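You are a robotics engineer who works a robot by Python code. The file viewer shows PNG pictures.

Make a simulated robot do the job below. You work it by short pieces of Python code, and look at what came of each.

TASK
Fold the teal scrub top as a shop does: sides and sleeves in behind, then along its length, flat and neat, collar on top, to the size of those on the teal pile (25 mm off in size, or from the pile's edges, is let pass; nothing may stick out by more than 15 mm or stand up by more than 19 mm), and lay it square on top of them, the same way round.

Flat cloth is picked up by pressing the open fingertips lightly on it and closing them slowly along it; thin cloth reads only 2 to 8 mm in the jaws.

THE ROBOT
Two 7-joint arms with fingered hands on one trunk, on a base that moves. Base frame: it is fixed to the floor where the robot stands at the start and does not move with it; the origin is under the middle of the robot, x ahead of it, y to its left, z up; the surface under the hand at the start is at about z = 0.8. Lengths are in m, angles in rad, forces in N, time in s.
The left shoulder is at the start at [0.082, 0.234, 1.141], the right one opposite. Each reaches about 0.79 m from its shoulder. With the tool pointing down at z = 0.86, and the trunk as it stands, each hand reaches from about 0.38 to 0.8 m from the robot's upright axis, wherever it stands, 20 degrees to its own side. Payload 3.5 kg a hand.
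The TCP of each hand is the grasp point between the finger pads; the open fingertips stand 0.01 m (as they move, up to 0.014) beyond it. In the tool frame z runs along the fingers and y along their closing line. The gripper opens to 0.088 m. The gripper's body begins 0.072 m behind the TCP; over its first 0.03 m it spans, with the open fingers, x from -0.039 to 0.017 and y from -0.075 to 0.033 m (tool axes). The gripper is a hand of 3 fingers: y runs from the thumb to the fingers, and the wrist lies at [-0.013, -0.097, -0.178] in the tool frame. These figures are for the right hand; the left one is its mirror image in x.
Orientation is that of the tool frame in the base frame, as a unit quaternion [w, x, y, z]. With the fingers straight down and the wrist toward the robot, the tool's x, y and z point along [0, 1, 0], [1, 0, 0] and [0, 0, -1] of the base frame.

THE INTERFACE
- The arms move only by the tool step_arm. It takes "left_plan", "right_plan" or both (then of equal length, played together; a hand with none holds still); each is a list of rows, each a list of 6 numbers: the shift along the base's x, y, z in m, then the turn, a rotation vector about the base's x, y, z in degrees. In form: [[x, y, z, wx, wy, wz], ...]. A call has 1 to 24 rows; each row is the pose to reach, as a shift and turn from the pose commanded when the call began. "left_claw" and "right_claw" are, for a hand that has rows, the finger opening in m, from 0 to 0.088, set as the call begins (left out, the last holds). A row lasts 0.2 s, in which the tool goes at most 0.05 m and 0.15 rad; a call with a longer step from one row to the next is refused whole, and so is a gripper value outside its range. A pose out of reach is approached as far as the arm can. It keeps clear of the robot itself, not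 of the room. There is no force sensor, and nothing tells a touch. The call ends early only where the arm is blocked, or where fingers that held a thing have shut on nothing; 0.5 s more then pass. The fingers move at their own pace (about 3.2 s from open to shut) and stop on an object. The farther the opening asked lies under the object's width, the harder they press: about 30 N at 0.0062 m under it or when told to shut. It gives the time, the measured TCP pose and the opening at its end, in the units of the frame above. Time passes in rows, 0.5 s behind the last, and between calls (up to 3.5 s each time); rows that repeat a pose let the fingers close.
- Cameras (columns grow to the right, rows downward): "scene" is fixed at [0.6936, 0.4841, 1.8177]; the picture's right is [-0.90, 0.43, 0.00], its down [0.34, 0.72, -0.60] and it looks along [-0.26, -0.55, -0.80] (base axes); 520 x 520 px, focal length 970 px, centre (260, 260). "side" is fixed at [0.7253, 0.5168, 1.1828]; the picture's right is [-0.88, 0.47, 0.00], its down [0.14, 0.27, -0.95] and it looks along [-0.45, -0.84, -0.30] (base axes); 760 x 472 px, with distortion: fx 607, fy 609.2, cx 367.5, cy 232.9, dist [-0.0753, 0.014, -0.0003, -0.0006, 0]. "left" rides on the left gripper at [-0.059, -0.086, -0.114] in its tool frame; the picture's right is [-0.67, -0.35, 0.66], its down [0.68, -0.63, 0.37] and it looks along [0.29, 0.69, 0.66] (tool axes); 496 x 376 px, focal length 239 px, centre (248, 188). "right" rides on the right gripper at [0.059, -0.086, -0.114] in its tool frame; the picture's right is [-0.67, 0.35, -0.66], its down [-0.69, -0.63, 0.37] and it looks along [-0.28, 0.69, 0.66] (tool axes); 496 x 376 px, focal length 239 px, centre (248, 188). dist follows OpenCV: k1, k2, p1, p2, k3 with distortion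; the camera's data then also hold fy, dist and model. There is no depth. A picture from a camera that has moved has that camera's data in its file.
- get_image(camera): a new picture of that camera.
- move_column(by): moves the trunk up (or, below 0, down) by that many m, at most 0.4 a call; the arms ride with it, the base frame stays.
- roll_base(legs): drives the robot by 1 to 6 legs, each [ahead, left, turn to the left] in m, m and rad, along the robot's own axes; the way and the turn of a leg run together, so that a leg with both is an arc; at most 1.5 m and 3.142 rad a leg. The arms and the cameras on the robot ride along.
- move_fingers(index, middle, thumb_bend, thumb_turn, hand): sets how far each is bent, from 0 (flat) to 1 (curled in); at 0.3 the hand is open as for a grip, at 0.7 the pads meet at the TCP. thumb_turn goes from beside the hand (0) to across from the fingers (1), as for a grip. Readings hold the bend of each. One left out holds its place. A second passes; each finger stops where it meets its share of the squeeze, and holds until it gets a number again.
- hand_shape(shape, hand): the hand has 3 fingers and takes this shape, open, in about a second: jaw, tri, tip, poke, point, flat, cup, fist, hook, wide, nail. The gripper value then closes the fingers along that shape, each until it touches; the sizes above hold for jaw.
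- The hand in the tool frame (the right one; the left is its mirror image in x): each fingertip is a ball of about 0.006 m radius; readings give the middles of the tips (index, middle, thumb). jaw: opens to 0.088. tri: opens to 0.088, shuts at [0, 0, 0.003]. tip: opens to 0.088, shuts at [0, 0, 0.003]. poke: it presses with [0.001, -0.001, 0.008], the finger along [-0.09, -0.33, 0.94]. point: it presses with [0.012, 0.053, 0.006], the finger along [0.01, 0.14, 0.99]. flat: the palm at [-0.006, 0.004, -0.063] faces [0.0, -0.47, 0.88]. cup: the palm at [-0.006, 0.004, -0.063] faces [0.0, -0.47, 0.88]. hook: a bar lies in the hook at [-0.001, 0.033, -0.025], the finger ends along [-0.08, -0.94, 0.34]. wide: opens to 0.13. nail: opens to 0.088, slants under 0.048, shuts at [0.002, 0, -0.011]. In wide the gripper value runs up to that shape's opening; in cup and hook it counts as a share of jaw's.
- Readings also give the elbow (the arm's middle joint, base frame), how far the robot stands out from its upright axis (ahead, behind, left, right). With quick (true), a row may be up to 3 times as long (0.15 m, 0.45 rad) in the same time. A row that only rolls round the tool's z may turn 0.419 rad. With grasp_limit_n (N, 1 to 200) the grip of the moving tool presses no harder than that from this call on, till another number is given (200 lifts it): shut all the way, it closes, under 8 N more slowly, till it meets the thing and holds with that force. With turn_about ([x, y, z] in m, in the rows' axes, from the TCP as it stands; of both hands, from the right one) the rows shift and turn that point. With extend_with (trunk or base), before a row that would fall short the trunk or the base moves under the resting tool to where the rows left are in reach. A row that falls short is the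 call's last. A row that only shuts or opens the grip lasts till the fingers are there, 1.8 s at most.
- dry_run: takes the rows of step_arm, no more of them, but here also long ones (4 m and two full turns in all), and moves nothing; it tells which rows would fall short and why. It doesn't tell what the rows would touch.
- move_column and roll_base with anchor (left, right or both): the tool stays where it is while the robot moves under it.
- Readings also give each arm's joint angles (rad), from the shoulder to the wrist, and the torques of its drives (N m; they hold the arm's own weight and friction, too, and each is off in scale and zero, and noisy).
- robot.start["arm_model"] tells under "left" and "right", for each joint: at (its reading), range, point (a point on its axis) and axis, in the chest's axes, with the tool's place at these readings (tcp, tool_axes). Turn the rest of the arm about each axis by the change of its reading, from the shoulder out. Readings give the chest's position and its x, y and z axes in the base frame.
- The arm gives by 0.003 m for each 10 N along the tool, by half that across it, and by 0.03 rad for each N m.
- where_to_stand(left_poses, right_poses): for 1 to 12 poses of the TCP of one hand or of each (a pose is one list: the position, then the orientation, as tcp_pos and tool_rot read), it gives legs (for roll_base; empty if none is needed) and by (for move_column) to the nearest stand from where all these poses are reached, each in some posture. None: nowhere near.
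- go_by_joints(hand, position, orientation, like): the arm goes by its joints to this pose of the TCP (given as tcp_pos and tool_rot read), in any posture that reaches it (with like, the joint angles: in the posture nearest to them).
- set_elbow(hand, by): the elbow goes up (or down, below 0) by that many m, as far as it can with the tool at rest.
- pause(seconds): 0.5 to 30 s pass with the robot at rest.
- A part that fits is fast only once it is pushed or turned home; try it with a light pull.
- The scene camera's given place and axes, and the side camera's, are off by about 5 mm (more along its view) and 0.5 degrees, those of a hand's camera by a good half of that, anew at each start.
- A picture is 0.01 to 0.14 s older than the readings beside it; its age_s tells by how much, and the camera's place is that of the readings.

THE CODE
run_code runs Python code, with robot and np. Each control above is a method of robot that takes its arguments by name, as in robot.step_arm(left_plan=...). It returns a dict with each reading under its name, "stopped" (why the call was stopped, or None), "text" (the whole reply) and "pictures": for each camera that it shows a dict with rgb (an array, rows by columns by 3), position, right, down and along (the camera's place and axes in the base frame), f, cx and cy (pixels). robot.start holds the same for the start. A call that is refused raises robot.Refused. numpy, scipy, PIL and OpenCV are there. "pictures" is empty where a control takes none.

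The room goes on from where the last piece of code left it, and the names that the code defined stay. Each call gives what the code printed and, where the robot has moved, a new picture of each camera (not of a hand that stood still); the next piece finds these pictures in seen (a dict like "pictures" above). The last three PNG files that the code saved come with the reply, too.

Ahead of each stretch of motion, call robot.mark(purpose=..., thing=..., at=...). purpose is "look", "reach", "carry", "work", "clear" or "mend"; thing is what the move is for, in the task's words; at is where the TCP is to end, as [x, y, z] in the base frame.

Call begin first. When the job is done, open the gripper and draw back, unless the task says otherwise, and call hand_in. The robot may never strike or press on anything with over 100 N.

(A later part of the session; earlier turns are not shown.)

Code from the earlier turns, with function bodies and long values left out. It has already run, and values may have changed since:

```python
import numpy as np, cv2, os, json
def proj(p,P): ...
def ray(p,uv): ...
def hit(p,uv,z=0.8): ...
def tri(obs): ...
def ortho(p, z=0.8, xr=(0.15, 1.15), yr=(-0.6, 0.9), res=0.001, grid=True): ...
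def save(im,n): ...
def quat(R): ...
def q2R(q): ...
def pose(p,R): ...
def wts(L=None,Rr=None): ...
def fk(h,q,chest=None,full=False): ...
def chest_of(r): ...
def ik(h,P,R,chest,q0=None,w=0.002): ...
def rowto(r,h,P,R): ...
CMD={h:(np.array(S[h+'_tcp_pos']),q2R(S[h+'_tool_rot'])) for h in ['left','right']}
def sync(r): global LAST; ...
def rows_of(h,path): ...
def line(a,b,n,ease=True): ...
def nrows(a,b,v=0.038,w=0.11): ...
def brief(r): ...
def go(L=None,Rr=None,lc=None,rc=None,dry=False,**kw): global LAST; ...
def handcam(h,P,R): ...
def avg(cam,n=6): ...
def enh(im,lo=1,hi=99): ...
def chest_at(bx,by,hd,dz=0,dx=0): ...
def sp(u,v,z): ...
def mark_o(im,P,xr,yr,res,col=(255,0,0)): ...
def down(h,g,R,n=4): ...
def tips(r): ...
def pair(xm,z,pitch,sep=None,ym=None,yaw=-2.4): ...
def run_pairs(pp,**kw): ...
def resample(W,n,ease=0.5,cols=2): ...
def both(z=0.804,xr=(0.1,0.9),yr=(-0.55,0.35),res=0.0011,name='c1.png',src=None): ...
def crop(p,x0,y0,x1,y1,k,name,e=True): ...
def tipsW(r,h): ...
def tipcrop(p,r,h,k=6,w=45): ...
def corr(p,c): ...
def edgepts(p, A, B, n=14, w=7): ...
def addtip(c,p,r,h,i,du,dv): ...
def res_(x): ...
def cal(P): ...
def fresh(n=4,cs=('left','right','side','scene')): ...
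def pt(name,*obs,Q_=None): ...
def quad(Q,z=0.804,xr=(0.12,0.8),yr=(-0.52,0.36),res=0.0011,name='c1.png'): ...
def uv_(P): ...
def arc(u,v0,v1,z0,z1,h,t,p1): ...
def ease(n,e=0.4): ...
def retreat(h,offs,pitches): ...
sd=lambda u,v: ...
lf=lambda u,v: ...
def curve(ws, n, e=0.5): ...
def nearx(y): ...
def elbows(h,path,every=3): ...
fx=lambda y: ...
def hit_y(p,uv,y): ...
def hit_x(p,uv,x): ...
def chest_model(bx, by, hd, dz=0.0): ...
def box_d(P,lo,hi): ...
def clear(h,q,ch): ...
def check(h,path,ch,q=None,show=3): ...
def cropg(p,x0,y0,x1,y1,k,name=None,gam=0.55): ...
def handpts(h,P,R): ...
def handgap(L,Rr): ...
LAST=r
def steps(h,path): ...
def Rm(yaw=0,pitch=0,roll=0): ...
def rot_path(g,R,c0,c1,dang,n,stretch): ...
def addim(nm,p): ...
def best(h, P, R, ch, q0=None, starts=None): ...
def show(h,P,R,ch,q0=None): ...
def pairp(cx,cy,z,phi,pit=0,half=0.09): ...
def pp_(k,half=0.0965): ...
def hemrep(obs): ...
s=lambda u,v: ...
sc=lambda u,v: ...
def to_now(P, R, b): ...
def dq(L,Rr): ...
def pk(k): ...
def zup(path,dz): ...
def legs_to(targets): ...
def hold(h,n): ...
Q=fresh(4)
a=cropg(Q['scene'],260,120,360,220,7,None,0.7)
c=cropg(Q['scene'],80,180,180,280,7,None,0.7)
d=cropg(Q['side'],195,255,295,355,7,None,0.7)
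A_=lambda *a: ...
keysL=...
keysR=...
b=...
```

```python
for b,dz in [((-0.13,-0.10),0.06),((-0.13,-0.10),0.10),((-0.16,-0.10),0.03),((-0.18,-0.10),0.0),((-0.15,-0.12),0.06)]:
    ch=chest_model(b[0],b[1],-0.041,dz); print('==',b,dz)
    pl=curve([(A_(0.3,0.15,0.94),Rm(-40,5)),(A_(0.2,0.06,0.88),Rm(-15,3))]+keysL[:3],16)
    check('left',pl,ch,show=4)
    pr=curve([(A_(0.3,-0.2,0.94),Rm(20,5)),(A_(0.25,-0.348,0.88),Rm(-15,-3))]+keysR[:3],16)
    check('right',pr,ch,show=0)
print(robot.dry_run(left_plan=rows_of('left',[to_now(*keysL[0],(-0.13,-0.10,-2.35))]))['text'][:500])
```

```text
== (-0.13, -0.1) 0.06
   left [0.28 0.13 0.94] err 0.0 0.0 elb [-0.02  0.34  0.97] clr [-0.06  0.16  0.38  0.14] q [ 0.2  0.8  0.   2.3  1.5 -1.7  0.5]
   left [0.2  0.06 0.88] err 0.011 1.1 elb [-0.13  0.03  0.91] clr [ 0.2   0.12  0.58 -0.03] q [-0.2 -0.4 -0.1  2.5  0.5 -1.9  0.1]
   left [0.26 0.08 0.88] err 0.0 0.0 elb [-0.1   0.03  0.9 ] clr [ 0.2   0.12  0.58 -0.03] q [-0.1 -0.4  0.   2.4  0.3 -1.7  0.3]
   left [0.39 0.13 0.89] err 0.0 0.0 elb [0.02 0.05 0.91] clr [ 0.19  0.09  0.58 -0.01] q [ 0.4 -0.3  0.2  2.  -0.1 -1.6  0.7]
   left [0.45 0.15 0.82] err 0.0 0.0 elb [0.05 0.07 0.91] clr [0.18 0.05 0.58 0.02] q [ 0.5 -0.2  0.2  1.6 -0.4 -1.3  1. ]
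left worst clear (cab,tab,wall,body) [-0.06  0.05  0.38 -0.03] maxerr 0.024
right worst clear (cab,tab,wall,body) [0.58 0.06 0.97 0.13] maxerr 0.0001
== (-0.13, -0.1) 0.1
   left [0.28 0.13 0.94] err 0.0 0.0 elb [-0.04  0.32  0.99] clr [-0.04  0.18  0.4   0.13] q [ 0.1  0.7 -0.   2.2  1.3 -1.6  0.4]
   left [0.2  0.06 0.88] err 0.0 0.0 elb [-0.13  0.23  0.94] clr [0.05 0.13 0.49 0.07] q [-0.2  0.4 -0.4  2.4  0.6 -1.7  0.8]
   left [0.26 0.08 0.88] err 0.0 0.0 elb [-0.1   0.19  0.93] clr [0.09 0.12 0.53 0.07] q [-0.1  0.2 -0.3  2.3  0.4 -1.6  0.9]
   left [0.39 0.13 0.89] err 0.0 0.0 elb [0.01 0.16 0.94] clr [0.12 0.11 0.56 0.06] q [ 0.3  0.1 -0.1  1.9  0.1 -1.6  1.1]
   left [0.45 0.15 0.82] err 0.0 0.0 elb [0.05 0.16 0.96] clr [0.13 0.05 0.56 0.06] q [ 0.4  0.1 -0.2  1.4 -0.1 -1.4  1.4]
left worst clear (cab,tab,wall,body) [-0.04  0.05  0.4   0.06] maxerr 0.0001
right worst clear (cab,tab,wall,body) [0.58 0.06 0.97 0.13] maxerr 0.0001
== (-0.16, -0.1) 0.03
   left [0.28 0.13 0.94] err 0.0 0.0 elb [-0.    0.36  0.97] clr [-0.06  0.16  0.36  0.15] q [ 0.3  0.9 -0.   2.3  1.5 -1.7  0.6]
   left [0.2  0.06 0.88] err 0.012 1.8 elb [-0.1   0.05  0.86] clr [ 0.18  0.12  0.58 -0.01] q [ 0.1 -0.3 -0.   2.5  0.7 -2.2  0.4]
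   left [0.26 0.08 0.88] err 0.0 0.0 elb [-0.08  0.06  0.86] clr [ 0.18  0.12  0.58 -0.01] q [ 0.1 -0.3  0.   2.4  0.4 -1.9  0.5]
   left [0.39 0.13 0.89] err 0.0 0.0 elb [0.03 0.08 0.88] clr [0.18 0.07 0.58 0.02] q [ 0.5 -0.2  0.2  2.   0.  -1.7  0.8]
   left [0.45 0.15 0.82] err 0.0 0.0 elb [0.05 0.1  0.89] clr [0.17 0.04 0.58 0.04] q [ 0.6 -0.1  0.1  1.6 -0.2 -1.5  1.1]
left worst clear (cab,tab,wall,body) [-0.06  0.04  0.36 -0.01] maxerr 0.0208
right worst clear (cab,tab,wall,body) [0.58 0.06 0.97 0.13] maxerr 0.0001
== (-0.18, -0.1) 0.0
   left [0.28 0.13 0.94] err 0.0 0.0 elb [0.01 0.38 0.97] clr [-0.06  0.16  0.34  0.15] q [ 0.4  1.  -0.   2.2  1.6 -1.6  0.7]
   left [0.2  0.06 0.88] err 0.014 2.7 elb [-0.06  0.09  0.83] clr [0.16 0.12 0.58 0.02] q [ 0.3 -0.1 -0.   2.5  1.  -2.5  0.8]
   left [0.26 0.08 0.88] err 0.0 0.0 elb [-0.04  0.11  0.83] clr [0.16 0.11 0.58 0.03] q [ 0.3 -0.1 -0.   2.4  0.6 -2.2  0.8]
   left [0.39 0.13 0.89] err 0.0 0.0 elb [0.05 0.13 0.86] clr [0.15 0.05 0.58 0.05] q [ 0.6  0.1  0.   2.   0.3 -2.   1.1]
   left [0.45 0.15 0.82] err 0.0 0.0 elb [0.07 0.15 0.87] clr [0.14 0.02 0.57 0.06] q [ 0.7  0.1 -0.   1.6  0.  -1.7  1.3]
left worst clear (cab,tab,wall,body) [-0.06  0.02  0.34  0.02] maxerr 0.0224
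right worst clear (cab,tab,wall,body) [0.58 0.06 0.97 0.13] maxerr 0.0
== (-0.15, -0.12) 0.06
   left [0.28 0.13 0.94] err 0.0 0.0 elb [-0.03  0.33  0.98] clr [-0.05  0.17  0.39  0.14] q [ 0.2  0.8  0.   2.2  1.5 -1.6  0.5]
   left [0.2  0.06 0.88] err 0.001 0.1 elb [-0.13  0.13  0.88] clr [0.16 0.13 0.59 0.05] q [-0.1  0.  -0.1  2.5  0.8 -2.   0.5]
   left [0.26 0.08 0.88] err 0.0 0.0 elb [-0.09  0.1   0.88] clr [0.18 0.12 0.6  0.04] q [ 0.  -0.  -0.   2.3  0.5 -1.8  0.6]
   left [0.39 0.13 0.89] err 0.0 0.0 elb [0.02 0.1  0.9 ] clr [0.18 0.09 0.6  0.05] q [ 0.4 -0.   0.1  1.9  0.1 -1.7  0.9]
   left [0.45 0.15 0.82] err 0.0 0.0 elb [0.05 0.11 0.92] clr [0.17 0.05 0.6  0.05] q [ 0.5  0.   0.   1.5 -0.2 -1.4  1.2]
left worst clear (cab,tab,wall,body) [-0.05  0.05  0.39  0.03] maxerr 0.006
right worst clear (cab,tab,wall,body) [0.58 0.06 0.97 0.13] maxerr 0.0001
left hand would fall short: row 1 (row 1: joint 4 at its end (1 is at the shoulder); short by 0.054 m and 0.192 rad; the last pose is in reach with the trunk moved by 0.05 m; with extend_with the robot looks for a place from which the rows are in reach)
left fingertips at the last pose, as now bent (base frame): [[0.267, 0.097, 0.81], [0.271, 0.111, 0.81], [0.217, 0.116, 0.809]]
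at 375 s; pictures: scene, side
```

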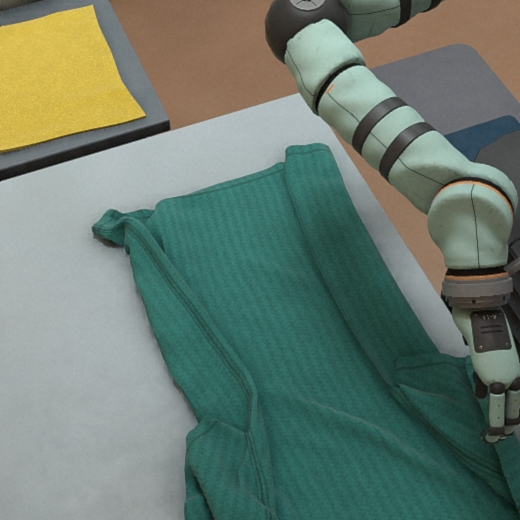

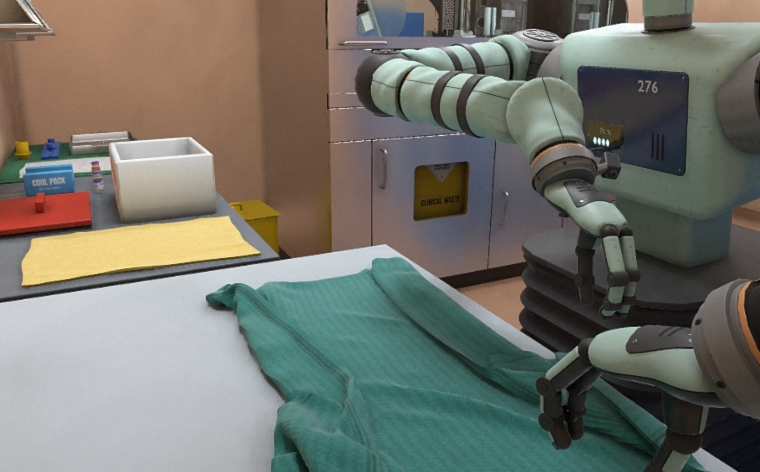

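```python
for b,dz in [((-0.13,-0.18),0.08),((-0.12,-0.18),0.11),((-0.15,-0.18),0.06),((-0.13,-0.21),0.08)]:
    ch=chest_model(b[0],b[1],-0.041,dz); print('==',b,dz)
    off=A_(b[0]+0.0886,b[1]+0.0493,dz)
    pl=curve([(CMD['left'][0]+off,CMD['left'][1]),(A_(0.2,0.06,0.88),Rm(-15,3))],14)+line((A_(0.2,0.06,0.88),Rm(-15,3)),keysL[0],3)+curve(keysL[:3],10)
    q=check('left',pl,ch,show=4)
    q=check('left',curve([keysL[2],(A_(0.52,0.1,0.88),Rm(20,10)),keysL[3]],6),ch,q,show=5)
    pr=curve([(CMD['right'][0]+off,CMD['right'][1]),(A_(0.25,-0.348,0.88),Rm(-15,-3))],14)+line((A_(0.25,-0.348,0.88),Rm(-15,-3)),keysR[0],3)+curve(keysR[:4],10)
    check('right',pr,ch,show=0)
```

```text
== (-0.13, -0.18) 0.08
   left [0.4  0.17 1.01] err 0.0 0.0 elb [0.1  0.29 1.13] clr [0.1  0.25 0.42 0.15] q [ 0.8  1.1 -0.3  1.2  2.5 -1.8 -0.7]
   left [0.34 0.14 0.97] err 0.0 0.0 elb [0.02 0.33 1.11] clr [0.04 0.21 0.39 0.17] q [ 0.3  1.2 -0.2  1.7  2.1 -1.3 -0.4]
   left [0.27 0.1  0.93] err 0.0 0.0 elb [-0.06  0.33  1.08] clr [0.02 0.17 0.39 0.17] q [-0.   1.2 -0.1  2.2  1.4 -1.1  0.3]
   left [0.21 0.07 0.89] err 0.0 0.0 elb [-0.11  0.29  1.01] clr [-0.    0.13  0.43  0.15] q [-0.2  0.9 -0.2  2.5  0.9 -1.4  0.9]
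   left [0.2  0.06 0.81] err 0.0 0.0 elb [-0.13  0.26  0.99] clr [0.02 0.06 0.46 0.14] q [-0.2  0.8 -0.3  2.3  0.6 -1.2  0.8]
   left [0.29 0.1  0.91] err 0.0 0.0 elb [-0.05  0.25  0.97] clr [0.04 0.15 0.47 0.13] q [ 0.1  0.7 -0.1  2.3  0.8 -1.7  1.2]
   left [0.41 0.14 0.88] err 0.0 0.0 elb [0.03 0.2  0.96] clr [0.09 0.1  0.52 0.11] q [ 0.3  0.5 -0.2  1.8  0.4 -1.6  1.4]
   left [0.45 0.15 0.82] err 0.0 0.0 elb [0.06 0.17 0.96] clr [0.12 0.05 0.55 0.1 ] q [ 0.4  0.5 -0.3  1.5  0.2 -1.5  1.5]
left worst clear (cab,tab,wall,body) [-0.01  0.05  0.38  0.1 ] maxerr 0.0
   left [0.47 0.13 0.85] err 0.0 0.0 elb [0.08 0.17 0.97] clr [0.13 0.08 0.55 0.1 ] q [ 0.5  0.5 -0.3  1.5  0.3 -1.5  1.4]
   left [0.58 0.06 0.82] err 0.0 0.0 elb [0.19 0.09 1.06] clr [0.24 0.06 0.63 0.08] q [ 1.   0.4 -0.4  0.6  0.5 -0.8  0.8]
left worst clear (cab,tab,wall,body) [0.13 0.06 0.55 0.08] maxerr 0.0001
right worst clear (cab,tab,wall,body) [0.43 0.06 0.79 0.06] maxerr 0.0
== (-0.12, -0.18) 0.11
   left [0.41 0.17 1.04] err 0.0 0.0 elb [0.11 0.29 1.16] clr [0.13 0.28 0.42 0.15] q [ 0.8  1.1 -0.3  1.2  2.5 -1.8 -0.7]
   left [0.35 0.14 0.99] err 0.0 0.0 elb [0.02 0.33 1.13] clr [0.07 0.23 0.39 0.17] q [ 0.3  1.2 -0.2  1.7  2.1 -1.3 -0.4]
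   left [0.27 0.1  0.94] err 0.0 0.0 elb [-0.06  0.33  1.09] clr [0.03 0.18 0.39 0.17] q [-0.   1.1 -0.1  2.2  1.4 -1.1  0.3]
   left [0.21 0.07 0.89] err 0.0 0.0 elb [-0.12  0.27  1.02] clr [0.02 0.13 0.45 0.14] q [-0.2  0.8 -0.2  2.4  0.8 -1.3  0.7]
   left [0.2  0.06 0.81] err 0.0 0.0 elb [-0.15  0.24  1.  ] clr [0.04 0.06 0.48 0.13] q [-0.3  0.7 -0.3  2.2  0.5 -1.1  0.7]
   left [0.29 0.1  0.91] err 0.0 0.0 elb [-0.07  0.22  0.98] clr [0.07 0.15 0.5  0.12] q [-0.   0.6 -0.1  2.3  0.7 -1.6  1. ]
   left [0.41 0.14 0.88] err 0.0 0.0 elb [0.02 0.17 0.97] clr [0.12 0.11 0.55 0.1 ] q [ 0.3  0.4 -0.2  1.8  0.2 -1.5  1.3]
   left [0.45 0.15 0.82] err 0.0 0.0 elb [0.05 0.15 0.98] clr [0.14 0.05 0.57 0.09] q [ 0.4  0.4 -0.2  1.4  0.  -1.3  1.4]
left worst clear (cab,tab,wall,body) [0.01 0.05 0.39 0.09] maxerr 0.0
   left [0.47 0.13 0.85] err 0.0 0.0 elb [0.07 0.15 0.99] clr [0.15 0.08 0.57 0.09] q [ 0.4  0.4 -0.2  1.4  0.1 -1.3  1.3]
   left [0.58 0.06 0.82] err 0.002 0.3 elb [0.21 0.06 1.11] clr [0.28 0.06 0.66 0.07] q [ 1.1  0.3 -0.4  0.2  0.4 -0.6  0.6]
left worst clear (cab,tab,wall,body) [0.15 0.06 0.57 0.07] maxerr 0.0027
right worst clear (cab,tab,wall,body) [0.45 0.06 0.79 0.06] maxerr 0.0001
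== (-0.15, -0.18) 0.06
   left [0.38 0.17 0.99] err 0.0 0.0 elb [0.08 0.3  1.11] clr [0.08 0.23 0.42 0.16] q [ 0.8  1.1 -0.3  1.2  2.5 -1.8 -0.6]
   left [0.33 0.14 0.96] err 0.0 0.0 elb [0.   0.33 1.09] clr [0.03 0.2  0.39 0.17] q [ 0.4  1.2 -0.2  1.8  2.1 -1.3 -0.4]
   left [0.26 0.1  0.92] err 0.0 0.0 elb [-0.06  0.34  1.07] clr [0.01 0.16 0.38 0.17] q [ 0.   1.2 -0.1  2.2  1.4 -1.1  0.4]
   left [0.21 0.07 0.89] err 0.0 0.0 elb [-0.1   0.3   1.01] clr [-0.02  0.13  0.42  0.16] q [-0.1  1.  -0.2  2.5  1.  -1.4  1. ]
   left [0.2  0.06 0.81] err 0.0 0.0 elb [-0.12  0.28  0.98] clr [0.01 0.06 0.44 0.14] q [-0.1  0.8 -0.3  2.3  0.7 -1.2  0.9]
   left [0.29 0.1  0.91] err 0.0 0.0 elb [-0.04  0.27  0.97] clr [0.02 0.15 0.45 0.14] q [ 0.2  0.8 -0.2  2.3  0.9 -1.7  1.3]
   left [0.41 0.14 0.88] err 0.0 0.0 elb [0.04 0.21 0.96] clr [0.08 0.1  0.51 0.12] q [ 0.4  0.6 -0.3  1.8  0.5 -1.7  1.5]
   left [0.45 0.15 0.82] err 0.0 0.0 elb [0.06 0.19 0.96] clr [0.11 0.05 0.53 0.11] q [ 0.5  0.6 -0.4  1.5  0.3 -1.5  1.6]
left worst clear (cab,tab,wall,body) [-0.02  0.05  0.38  0.11] maxerr 0.0
   left [0.47 0.13 0.85] err 0.0 0.0 elb [0.08 0.19 0.97] clr [0.12 0.08 0.53 0.11] q [ 0.6  0.6 -0.4  1.5  0.4 -1.5  1.5]
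   left [0.58 0.06 0.82] err 0.0 0.0 elb [0.19 0.08 1.06] clr [0.25 0.06 0.64 0.08] q [ 1.1  0.4 -0.5  0.5  0.6 -0.8  0.8]
left worst clear (cab,tab,wall,body) [0.12 0.06 0.53 0.08] maxerr 0.0001
right worst clear (cab,tab,wall,body) [0.42 0.06 0.79 0.06] maxerr 0.0001
== (-0.13, -0.21) 0.08
   left [0.4  0.15 1.01] err 0.0 0.0 elb [0.1  0.26 1.13] clr [0.12 0.25 0.45 0.15] q [ 0.8  1.1 -0.3  1.2  2.5 -1.8 -0.7]
   left [0.34 0.12 0.97] err 0.0 0.0 elb [0.01 0.3  1.11] clr [0.05 0.21 0.42 0.17] q [ 0.3  1.2 -0.2  1.7  2.2 -1.3 -0.4]
   left [0.27 0.09 0.93] err 0.0 0.0 elb [-0.06  0.31  1.09] clr [0.03 0.17 0.41 0.17] q [-0.1  1.2 -0.1  2.2  1.5 -1.   0.2]
   left [0.21 0.06 0.89] err 0.0 0.0 elb [-0.12  0.27  1.03] clr [0.02 0.13 0.45 0.15] q [-0.2  0.9 -0.1  2.4  0.9 -1.3  0.8]
   left [0.2  0.06 0.81] err 0.0 0.0 elb [-0.15  0.24  1.  ] clr [0.05 0.06 0.48 0.14] q [-0.3  0.8 -0.2  2.3  0.7 -1.1  0.7]
   left [0.29 0.1  0.91] err 0.0 0.0 elb [-0.07  0.23  0.98] clr [0.05 0.15 0.49 0.14] q [ 0.   0.7 -0.1  2.3  0.8 -1.6  1.1]
   left [0.41 0.14 0.88] err 0.0 0.0 elb [0.02 0.18 0.96] clr [0.11 0.11 0.54 0.12] q [ 0.3  0.6 -0.2  1.8  0.4 -1.5  1.3]
   left [0.45 0.15 0.82] err 0.0 0.0 elb [0.05 0.15 0.96] clr [0.14 0.05 0.57 0.11] q [ 0.4  0.5 -0.2  1.5  0.2 -1.4  1.5]
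left worst clear (cab,tab,wall,body) [0.01 0.05 0.41 0.11] maxerr 0.0
   left [0.47 0.13 0.85] err 0.0 0.0 elb [0.07 0.16 0.97] clr [0.14 0.08 0.56 0.11] q [ 0.5  0.5 -0.2  1.5  0.3 -1.4  1.4]
   left [0.58 0.06 0.82] err 0.0 0.0 elb [0.19 0.07 1.06] clr [0.26 0.06 0.65 0.09] q [ 1.   0.4 -0.4  0.5  0.6 -0.8  0.7]
left worst clear (cab,tab,wall,body) [0.14 0.06 0.56 0.09] maxerr 0.0001
right worst clear (cab,tab,wall,body) [0.46 0.06 0.82 0.06] maxerr 0.0001
at 375 s; pictures: none, as the robot has not moved
```

```python
robot.mark(purpose='reach',thing='near sleeve and hem corner of the teal scrub top',at=[0.203,0.06,0.87])
r=robot.roll_base(legs=legs_to([(-0.125,-0.24)])); sync(r); brief(r)
r=robot.move_column(by=0.09); sync(r); brief(r)
aL=(A_(0.203,0.06,0.868),Rm(-15,3)); aR=(A_(0.25,-0.348,0.868),Rm(-15,-3))
L=curve([CMD['left'],aL],15)
Rr=curve([CMD['right'],(A_(0.27,-0.22,0.96),Rm(20,4)),aR],15)
print(steps('left',L),steps('right',Rr),dq(L,Rr)); handgap(L,Rr)
check('left',L,chest_of(LAST),show=3)
```

```text
stopped: None t 376.8
  left [0.4142 0.1179 0.9398] w 0.0405 q [ 0.78  1.17 -0.28  1.27  2.56 -1.85 -0.65] elb [0.118, 0.242, 1.053] tq [9.71, 7.23, 5.19, 1.53, 0.55, 0.12, 0.0]
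  right [ 0.255  -0.0324  0.9498] w 0.04 q [ 1.69  0.3  -1.35  1.78  1.18 -0.96  1.06] elb [0.251, -0.447, 1.126] tq [12.04, 3.16, 7.26, 0.02, -0.15, 0.1, -0.06]
  base [-0.1205, -0.2379, -0.035] chest [-0.0996, -0.2384, 1.1309] [0.986, -0.0359, -0.1631] [-0.209, 0.246] [0.56, 0.26, 0.57, 0.3]
stopped: None t 378.5
  left [0.4148 0.1176 1.0283] w 0.0405 q [ 0.83  1.05 -0.33  1.09  2.51 -1.93 -0.67] elb [0.12, 0.219, 1.145] tq [11.31, 7.15, 4.73, 2.27, 0.56, 0.18, 0.03]
  right [ 0.2557 -0.0324  1.0387] w 0.04 q [ 1.51  0.26 -1.28  1.68  1.24 -0.96  0.88] elb [0.219, -0.45, 1.197] tq [12.13, 3.64, 7.42, 1.02, -0.11, 0.16, -0.02]
  base [-0.1205, -0.2378, -0.035] chest [-0.1279, -0.2369, 1.2235] [0.997, -0.0361, -0.0688] [-0.299, 0.156] [0.57, 0.26, 0.56, 0.3]
left 15 max step 0.023 0.095
right 15 max step 0.03 0.125
True True every row is in reach
hand gap [0.125 0.124 0.127 0.133 0.145 0.164 0.188 0.212 0.23  0.249 0.25  0.251
 0.254 0.257 0.26 ]
   left [0.41 0.12 1.02] err 0.0 0.0 elb [0.11 0.23 1.14] clr [0.14 0.26 0.48 0.15] q [ 0.8  1.1 -0.3  1.2  2.5 -1.9 -0.6]
   left [0.37 0.1  0.99] err 0.0 0.0 elb [0.05 0.26 1.11] clr [0.09 0.23 0.46 0.16] q [ 0.5  1.1 -0.2  1.5  2.3 -1.5 -0.5]
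   left [0.32 0.09 0.95] err 0.0 0.0 elb [-0.02  0.27  1.1 ] clr [0.06 0.2  0.45 0.17] q [ 0.2  1.2 -0.1  1.9  1.9 -1.2 -0.3]
   left [0.27 0.08 0.92] err 0.0 0.0 elb [-0.08  0.27  1.08] clr [0.05 0.16 0.45 0.16] q [-0.1  1.1 -0.   2.1  1.4 -1.1  0.2]
   left [0.22 0.07 0.88] err 0.0 0.0 elb [-0.13  0.24  1.04] clr [0.05 0.13 0.48 0.15] q [-0.3  0.9 -0.   2.3  1.1 -1.2  0.5]
   left [0.2  0.06 0.87] err 0.0 0.0 elb [-0.16  0.22  1.02] clr [0.07 0.12 0.5  0.14] q [-0.3  0.8 -0.   2.3  0.9 -1.2  0.6]
left worst clear (cab,tab,wall,body) [0.04 0.12 0.45 0.14] maxerr 0.0
at 378 s; pictures: scene, right, left, side
```

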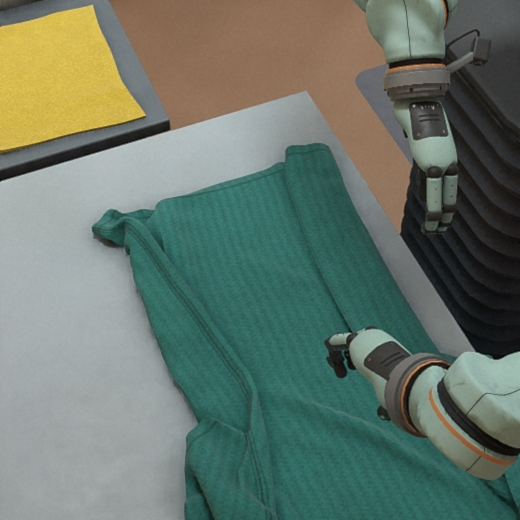

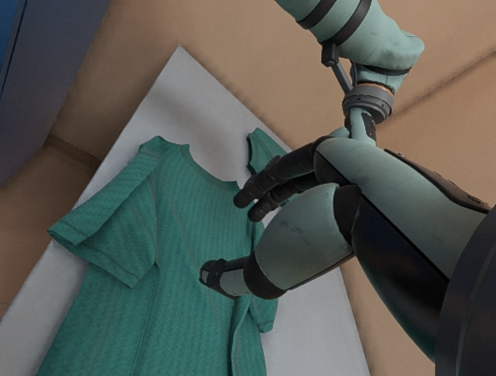

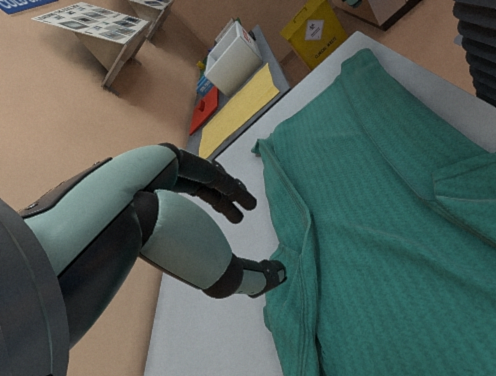

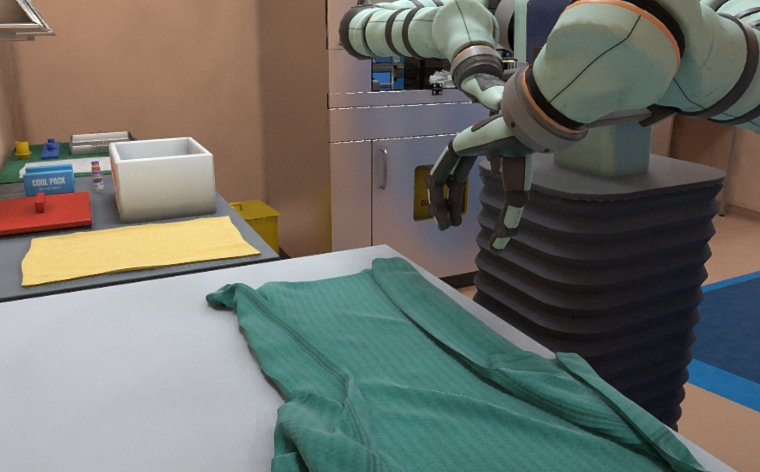

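```python
Q=fresh(4); Qa=Q
quad(Q,0.812,(0.12,0.66),(-0.42,0.38),0.001,'c1.png')
cropg(Q['right'],30,120,300,376,5,'c2.png',0.7)
cropg(Q['side'],470,320,700,472,6,'c3.png',0.7)
```

```text
at 378 s; pictures: c1.png, c2.png, c3.png
```

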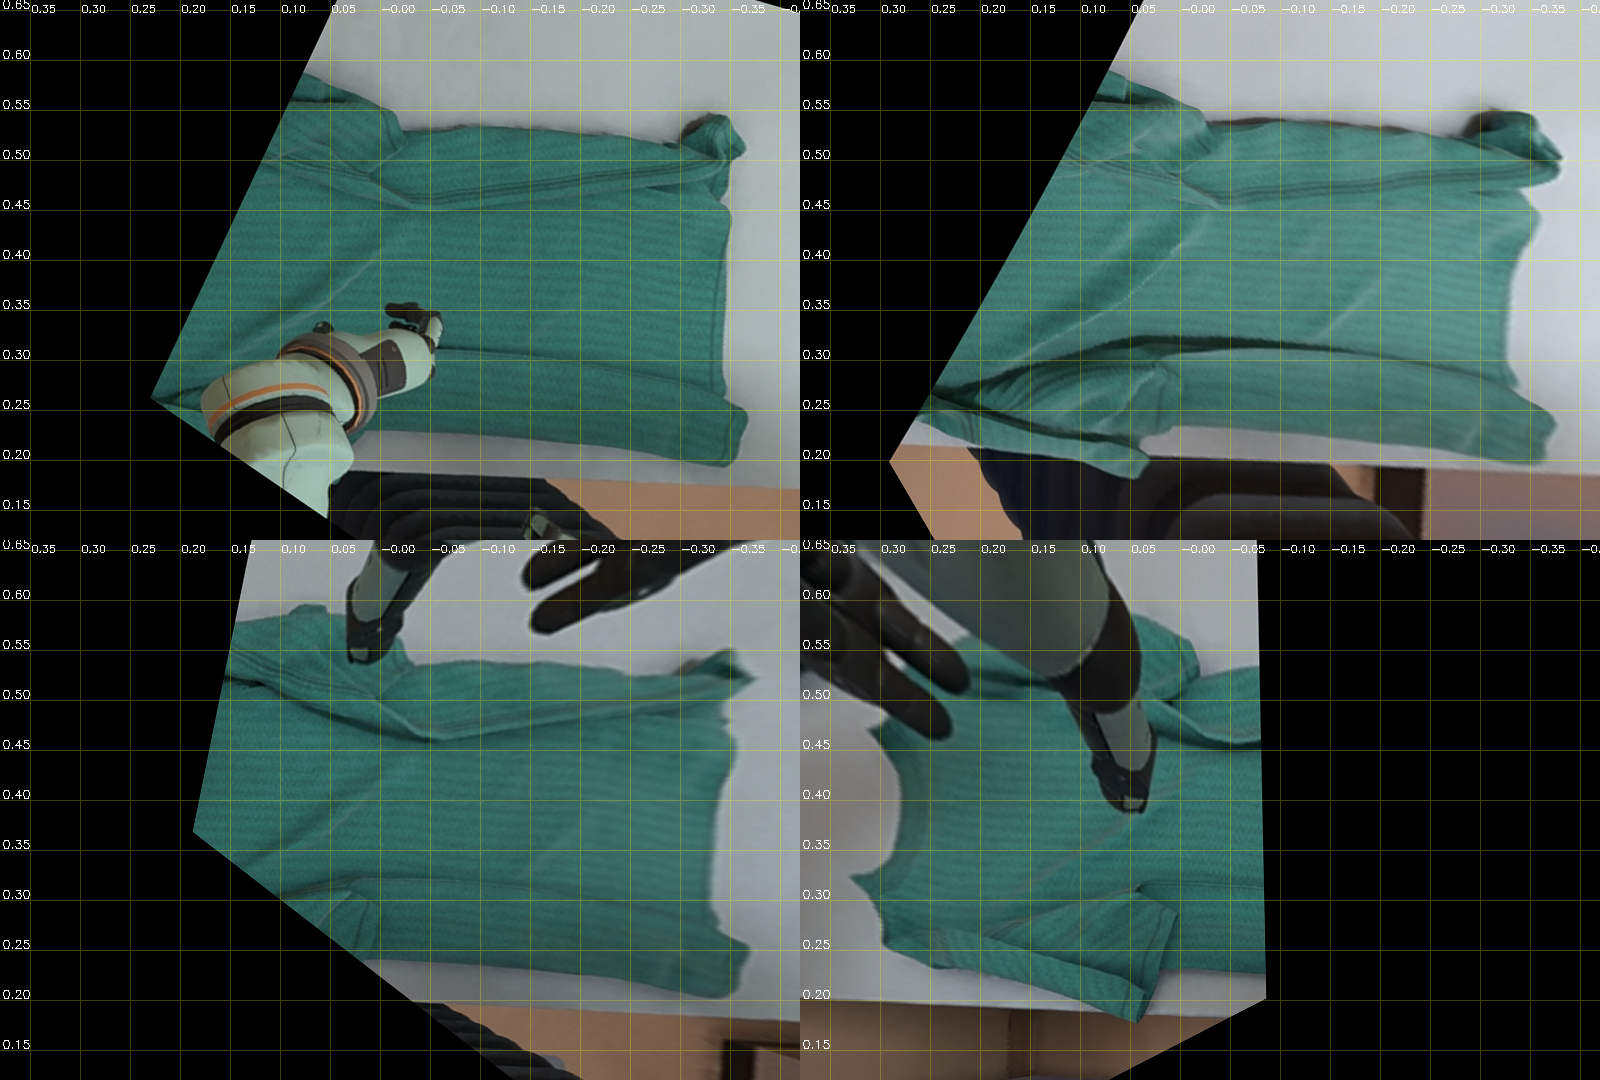

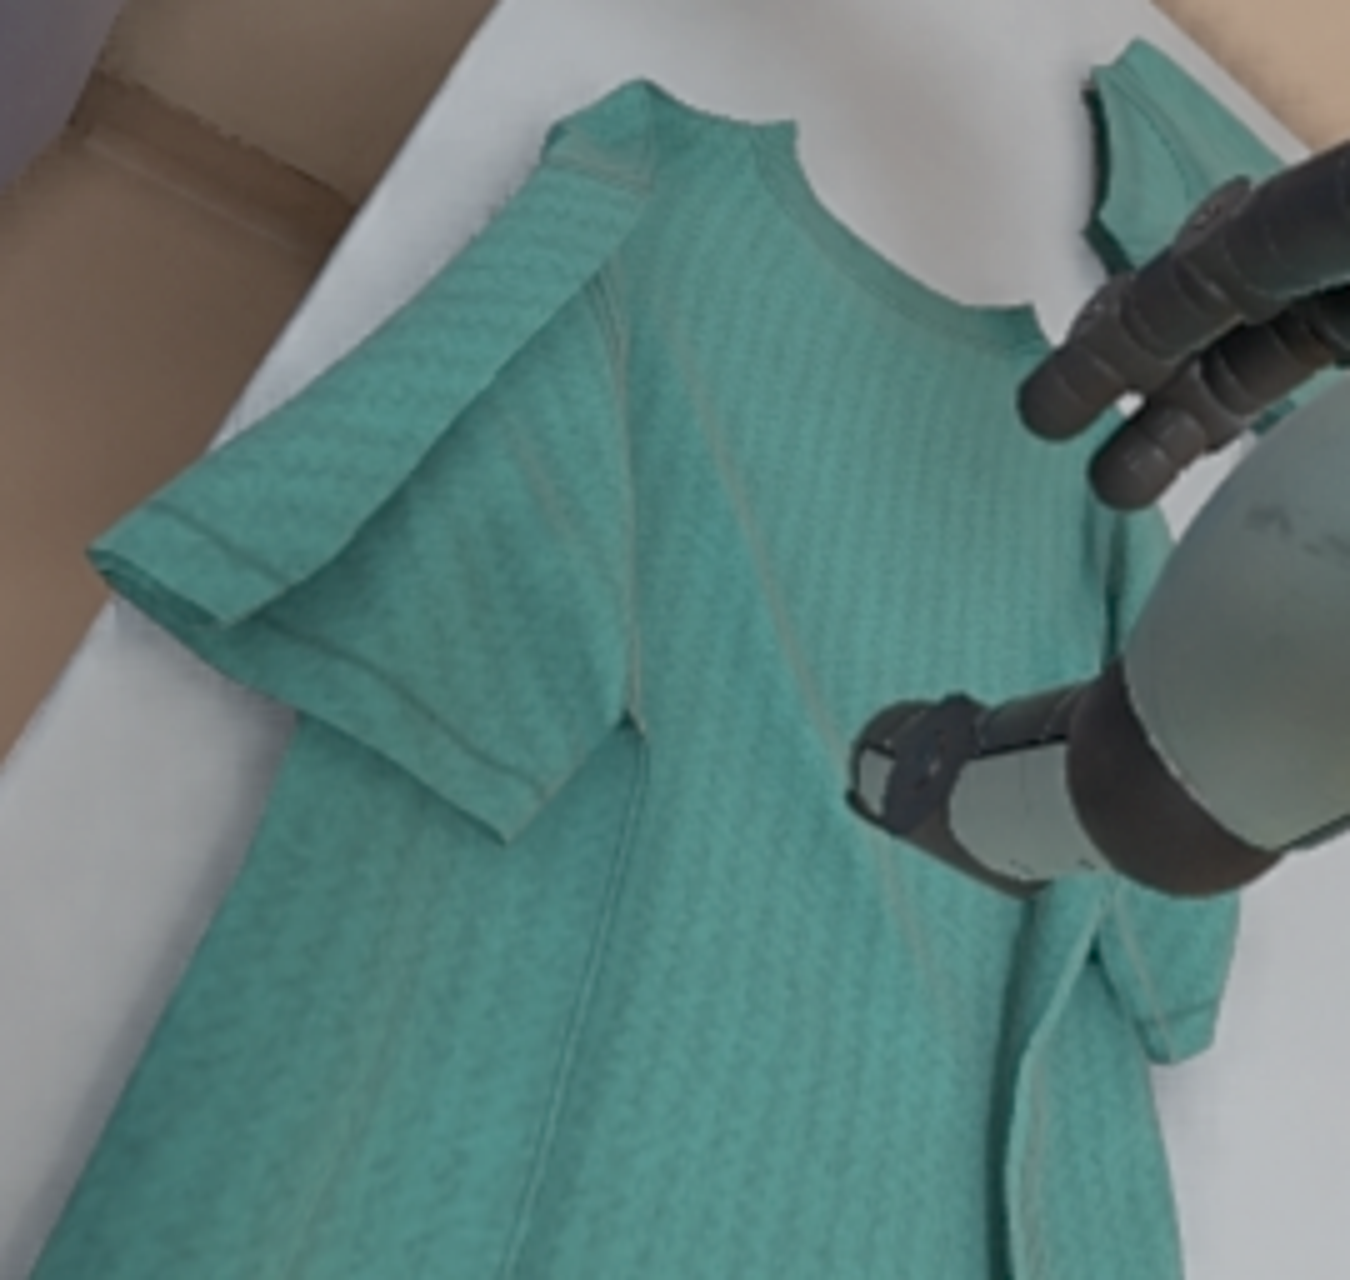

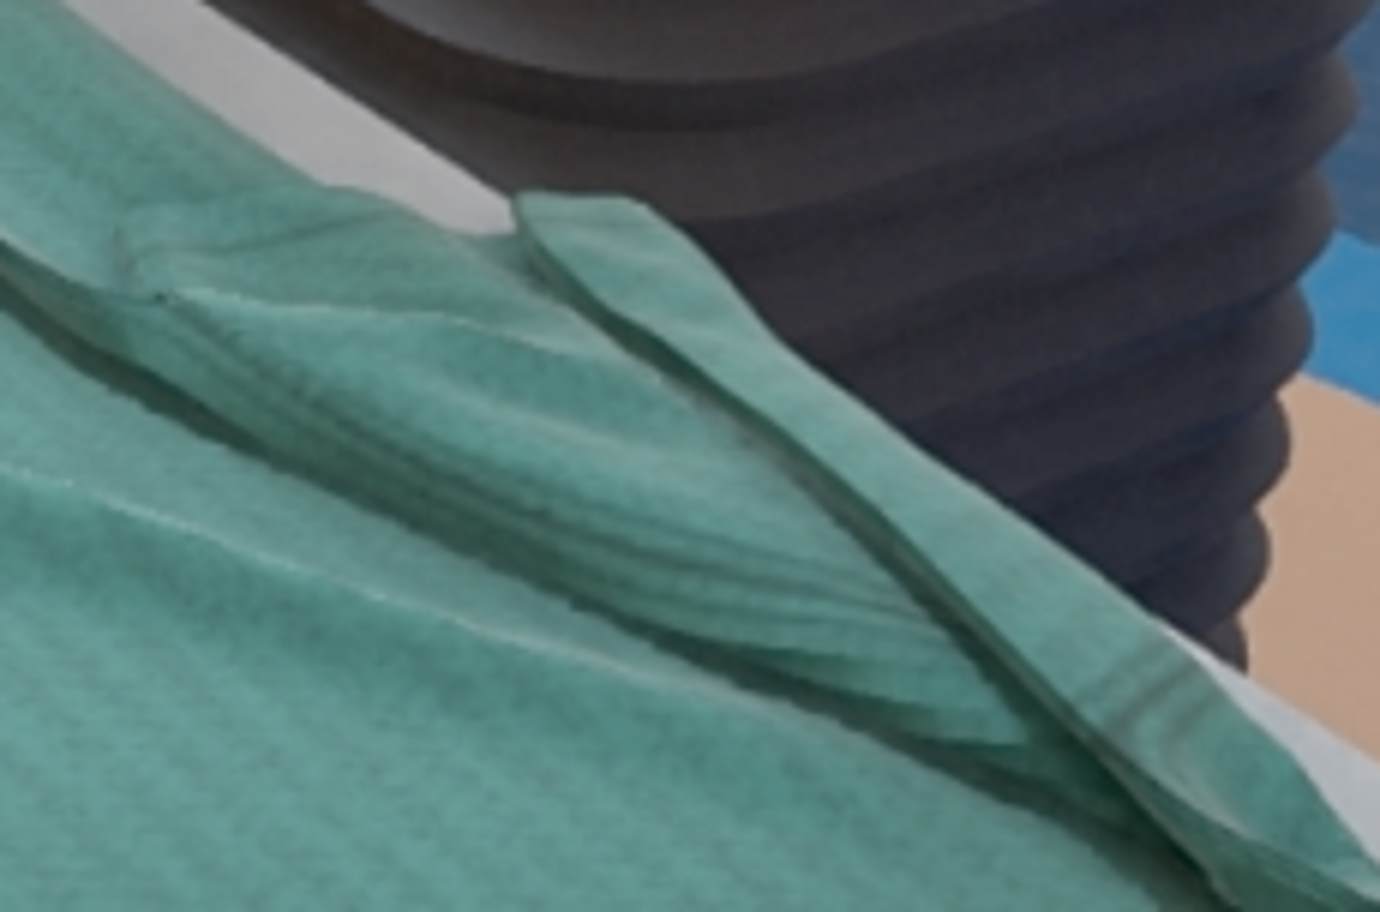

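```python
aL=(A_(0.199,0.062,0.858),Rm(-18,4)); aR=(A_(0.250,-0.343,0.86),Rm(-15,-3))
L=curve([CMD['left'],(A_(0.25,0.075,0.93),Rm(-32,5)),aL],15)
Rr=curve([CMD['right'],(A_(0.255,-0.25,0.96),Rm(15,3)),aR],15)
ok=steps('left',L) and steps('right',Rr); t=dq(L,Rr); print(ok,t)
check('left',L,chest_of(LAST),show=0)
if ok and 'every row' in t:
    r=go(L,Rr,lc=0.043,rc=0.054); tips(r)
    Q=fresh(4)
    def marks(p,pts,k=3,gam=0.7,box=None):
        x0,y0,x1,y1=box or (0,0,p['rgb'].shape[1],p['rgb'].shape[0])
        im=cropg(p,x0,y0,x1,y1,k,None,gam).copy()
        for P in pts:
            uv,z=proj(p,np.array(P,float)); c=(int((uv[0]+0.5-x0)*k),int((uv[1]+0.5-y0)*k))
            cv2.circle(im,c,max(2,int(0.006*p['f']/z*k)),(255,40,40),1)
        return im
    def tipsat(h,P,R): return [np.array(P)+R@np.array(t) for t in LAST[h+'_fingertips']]
    gL=(A_(0.199,0.062,0.812),Rm(-18,4)); gR=(A_(0.250,-0.343,0.8163),Rm(-15,-3))
    save(marks(Q['left'],tipsat('left',*gL)),'c1.png'); save(marks(Q['right'],tipsat('right',*gR)),'c2.png')
    save(np.hstack([marks(Q['scene'],tipsat('right',*gR),6,box=(250,100,370,220)),marks(Q['side'],tipsat('right',*gR),6,box=(330,200,450,320))]),'c3.png')
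```

```text
left 15 max step 0.023 0.095
right 15 max step 0.029 0.125
True every row is in reach
left worst clear (cab,tab,wall,body) [0.05 0.11 0.44 0.14] maxerr 0.0
stopped: None t 382.6
  left [0.1988 0.0617 0.8596] w 0.0429 q [-0.38  0.9  -0.08  2.32  0.86 -1.05  0.57] elb [-0.159, 0.235, 1.046] tq [1.03, 4.74, 3.62, 3.72, 0.16, 0.18, 0.02]
  right [ 0.249  -0.3431  0.8612] w 0.0541 q [ 1.08  0.69 -1.52  2.12  1.11 -1.98  2.61] elb [0.162, -0.612, 1.111] tq [9.45, 2.97, 5.62, 2.15, -0.37, -0.28, -0.03]
  base [-0.1205, -0.2378, -0.035] chest [-0.1301, -0.238, 1.2231] [0.9971, -0.036, -0.0673] [-0.299, 0.156] [0.43, 0.26, 0.55, 0.43]
left [[-0.0053, 0.0266, 0.0033], [0.0088, 0.0269, 0.0029], [-0.0006, -0.0282, 0.002]] [0.51, 0.51, 0.5, 1.0] [ 0.28 -0.15  0.1 ] [-0.0002 -0.0003  0.0016]
right [[0.0059, 0.0324, 0.0031], [-0.0091, 0.0331, 0.0031], [-0.0008, -0.0336, 0.0024]] [0.46, 0.46, 0.45, 1.0] [-0.6   0.27  0.13] [-0.001  -0.0001  0.0012]
at 383 s; pictures: scene, right, left, side, c1.png, c2.png, c3.png
```

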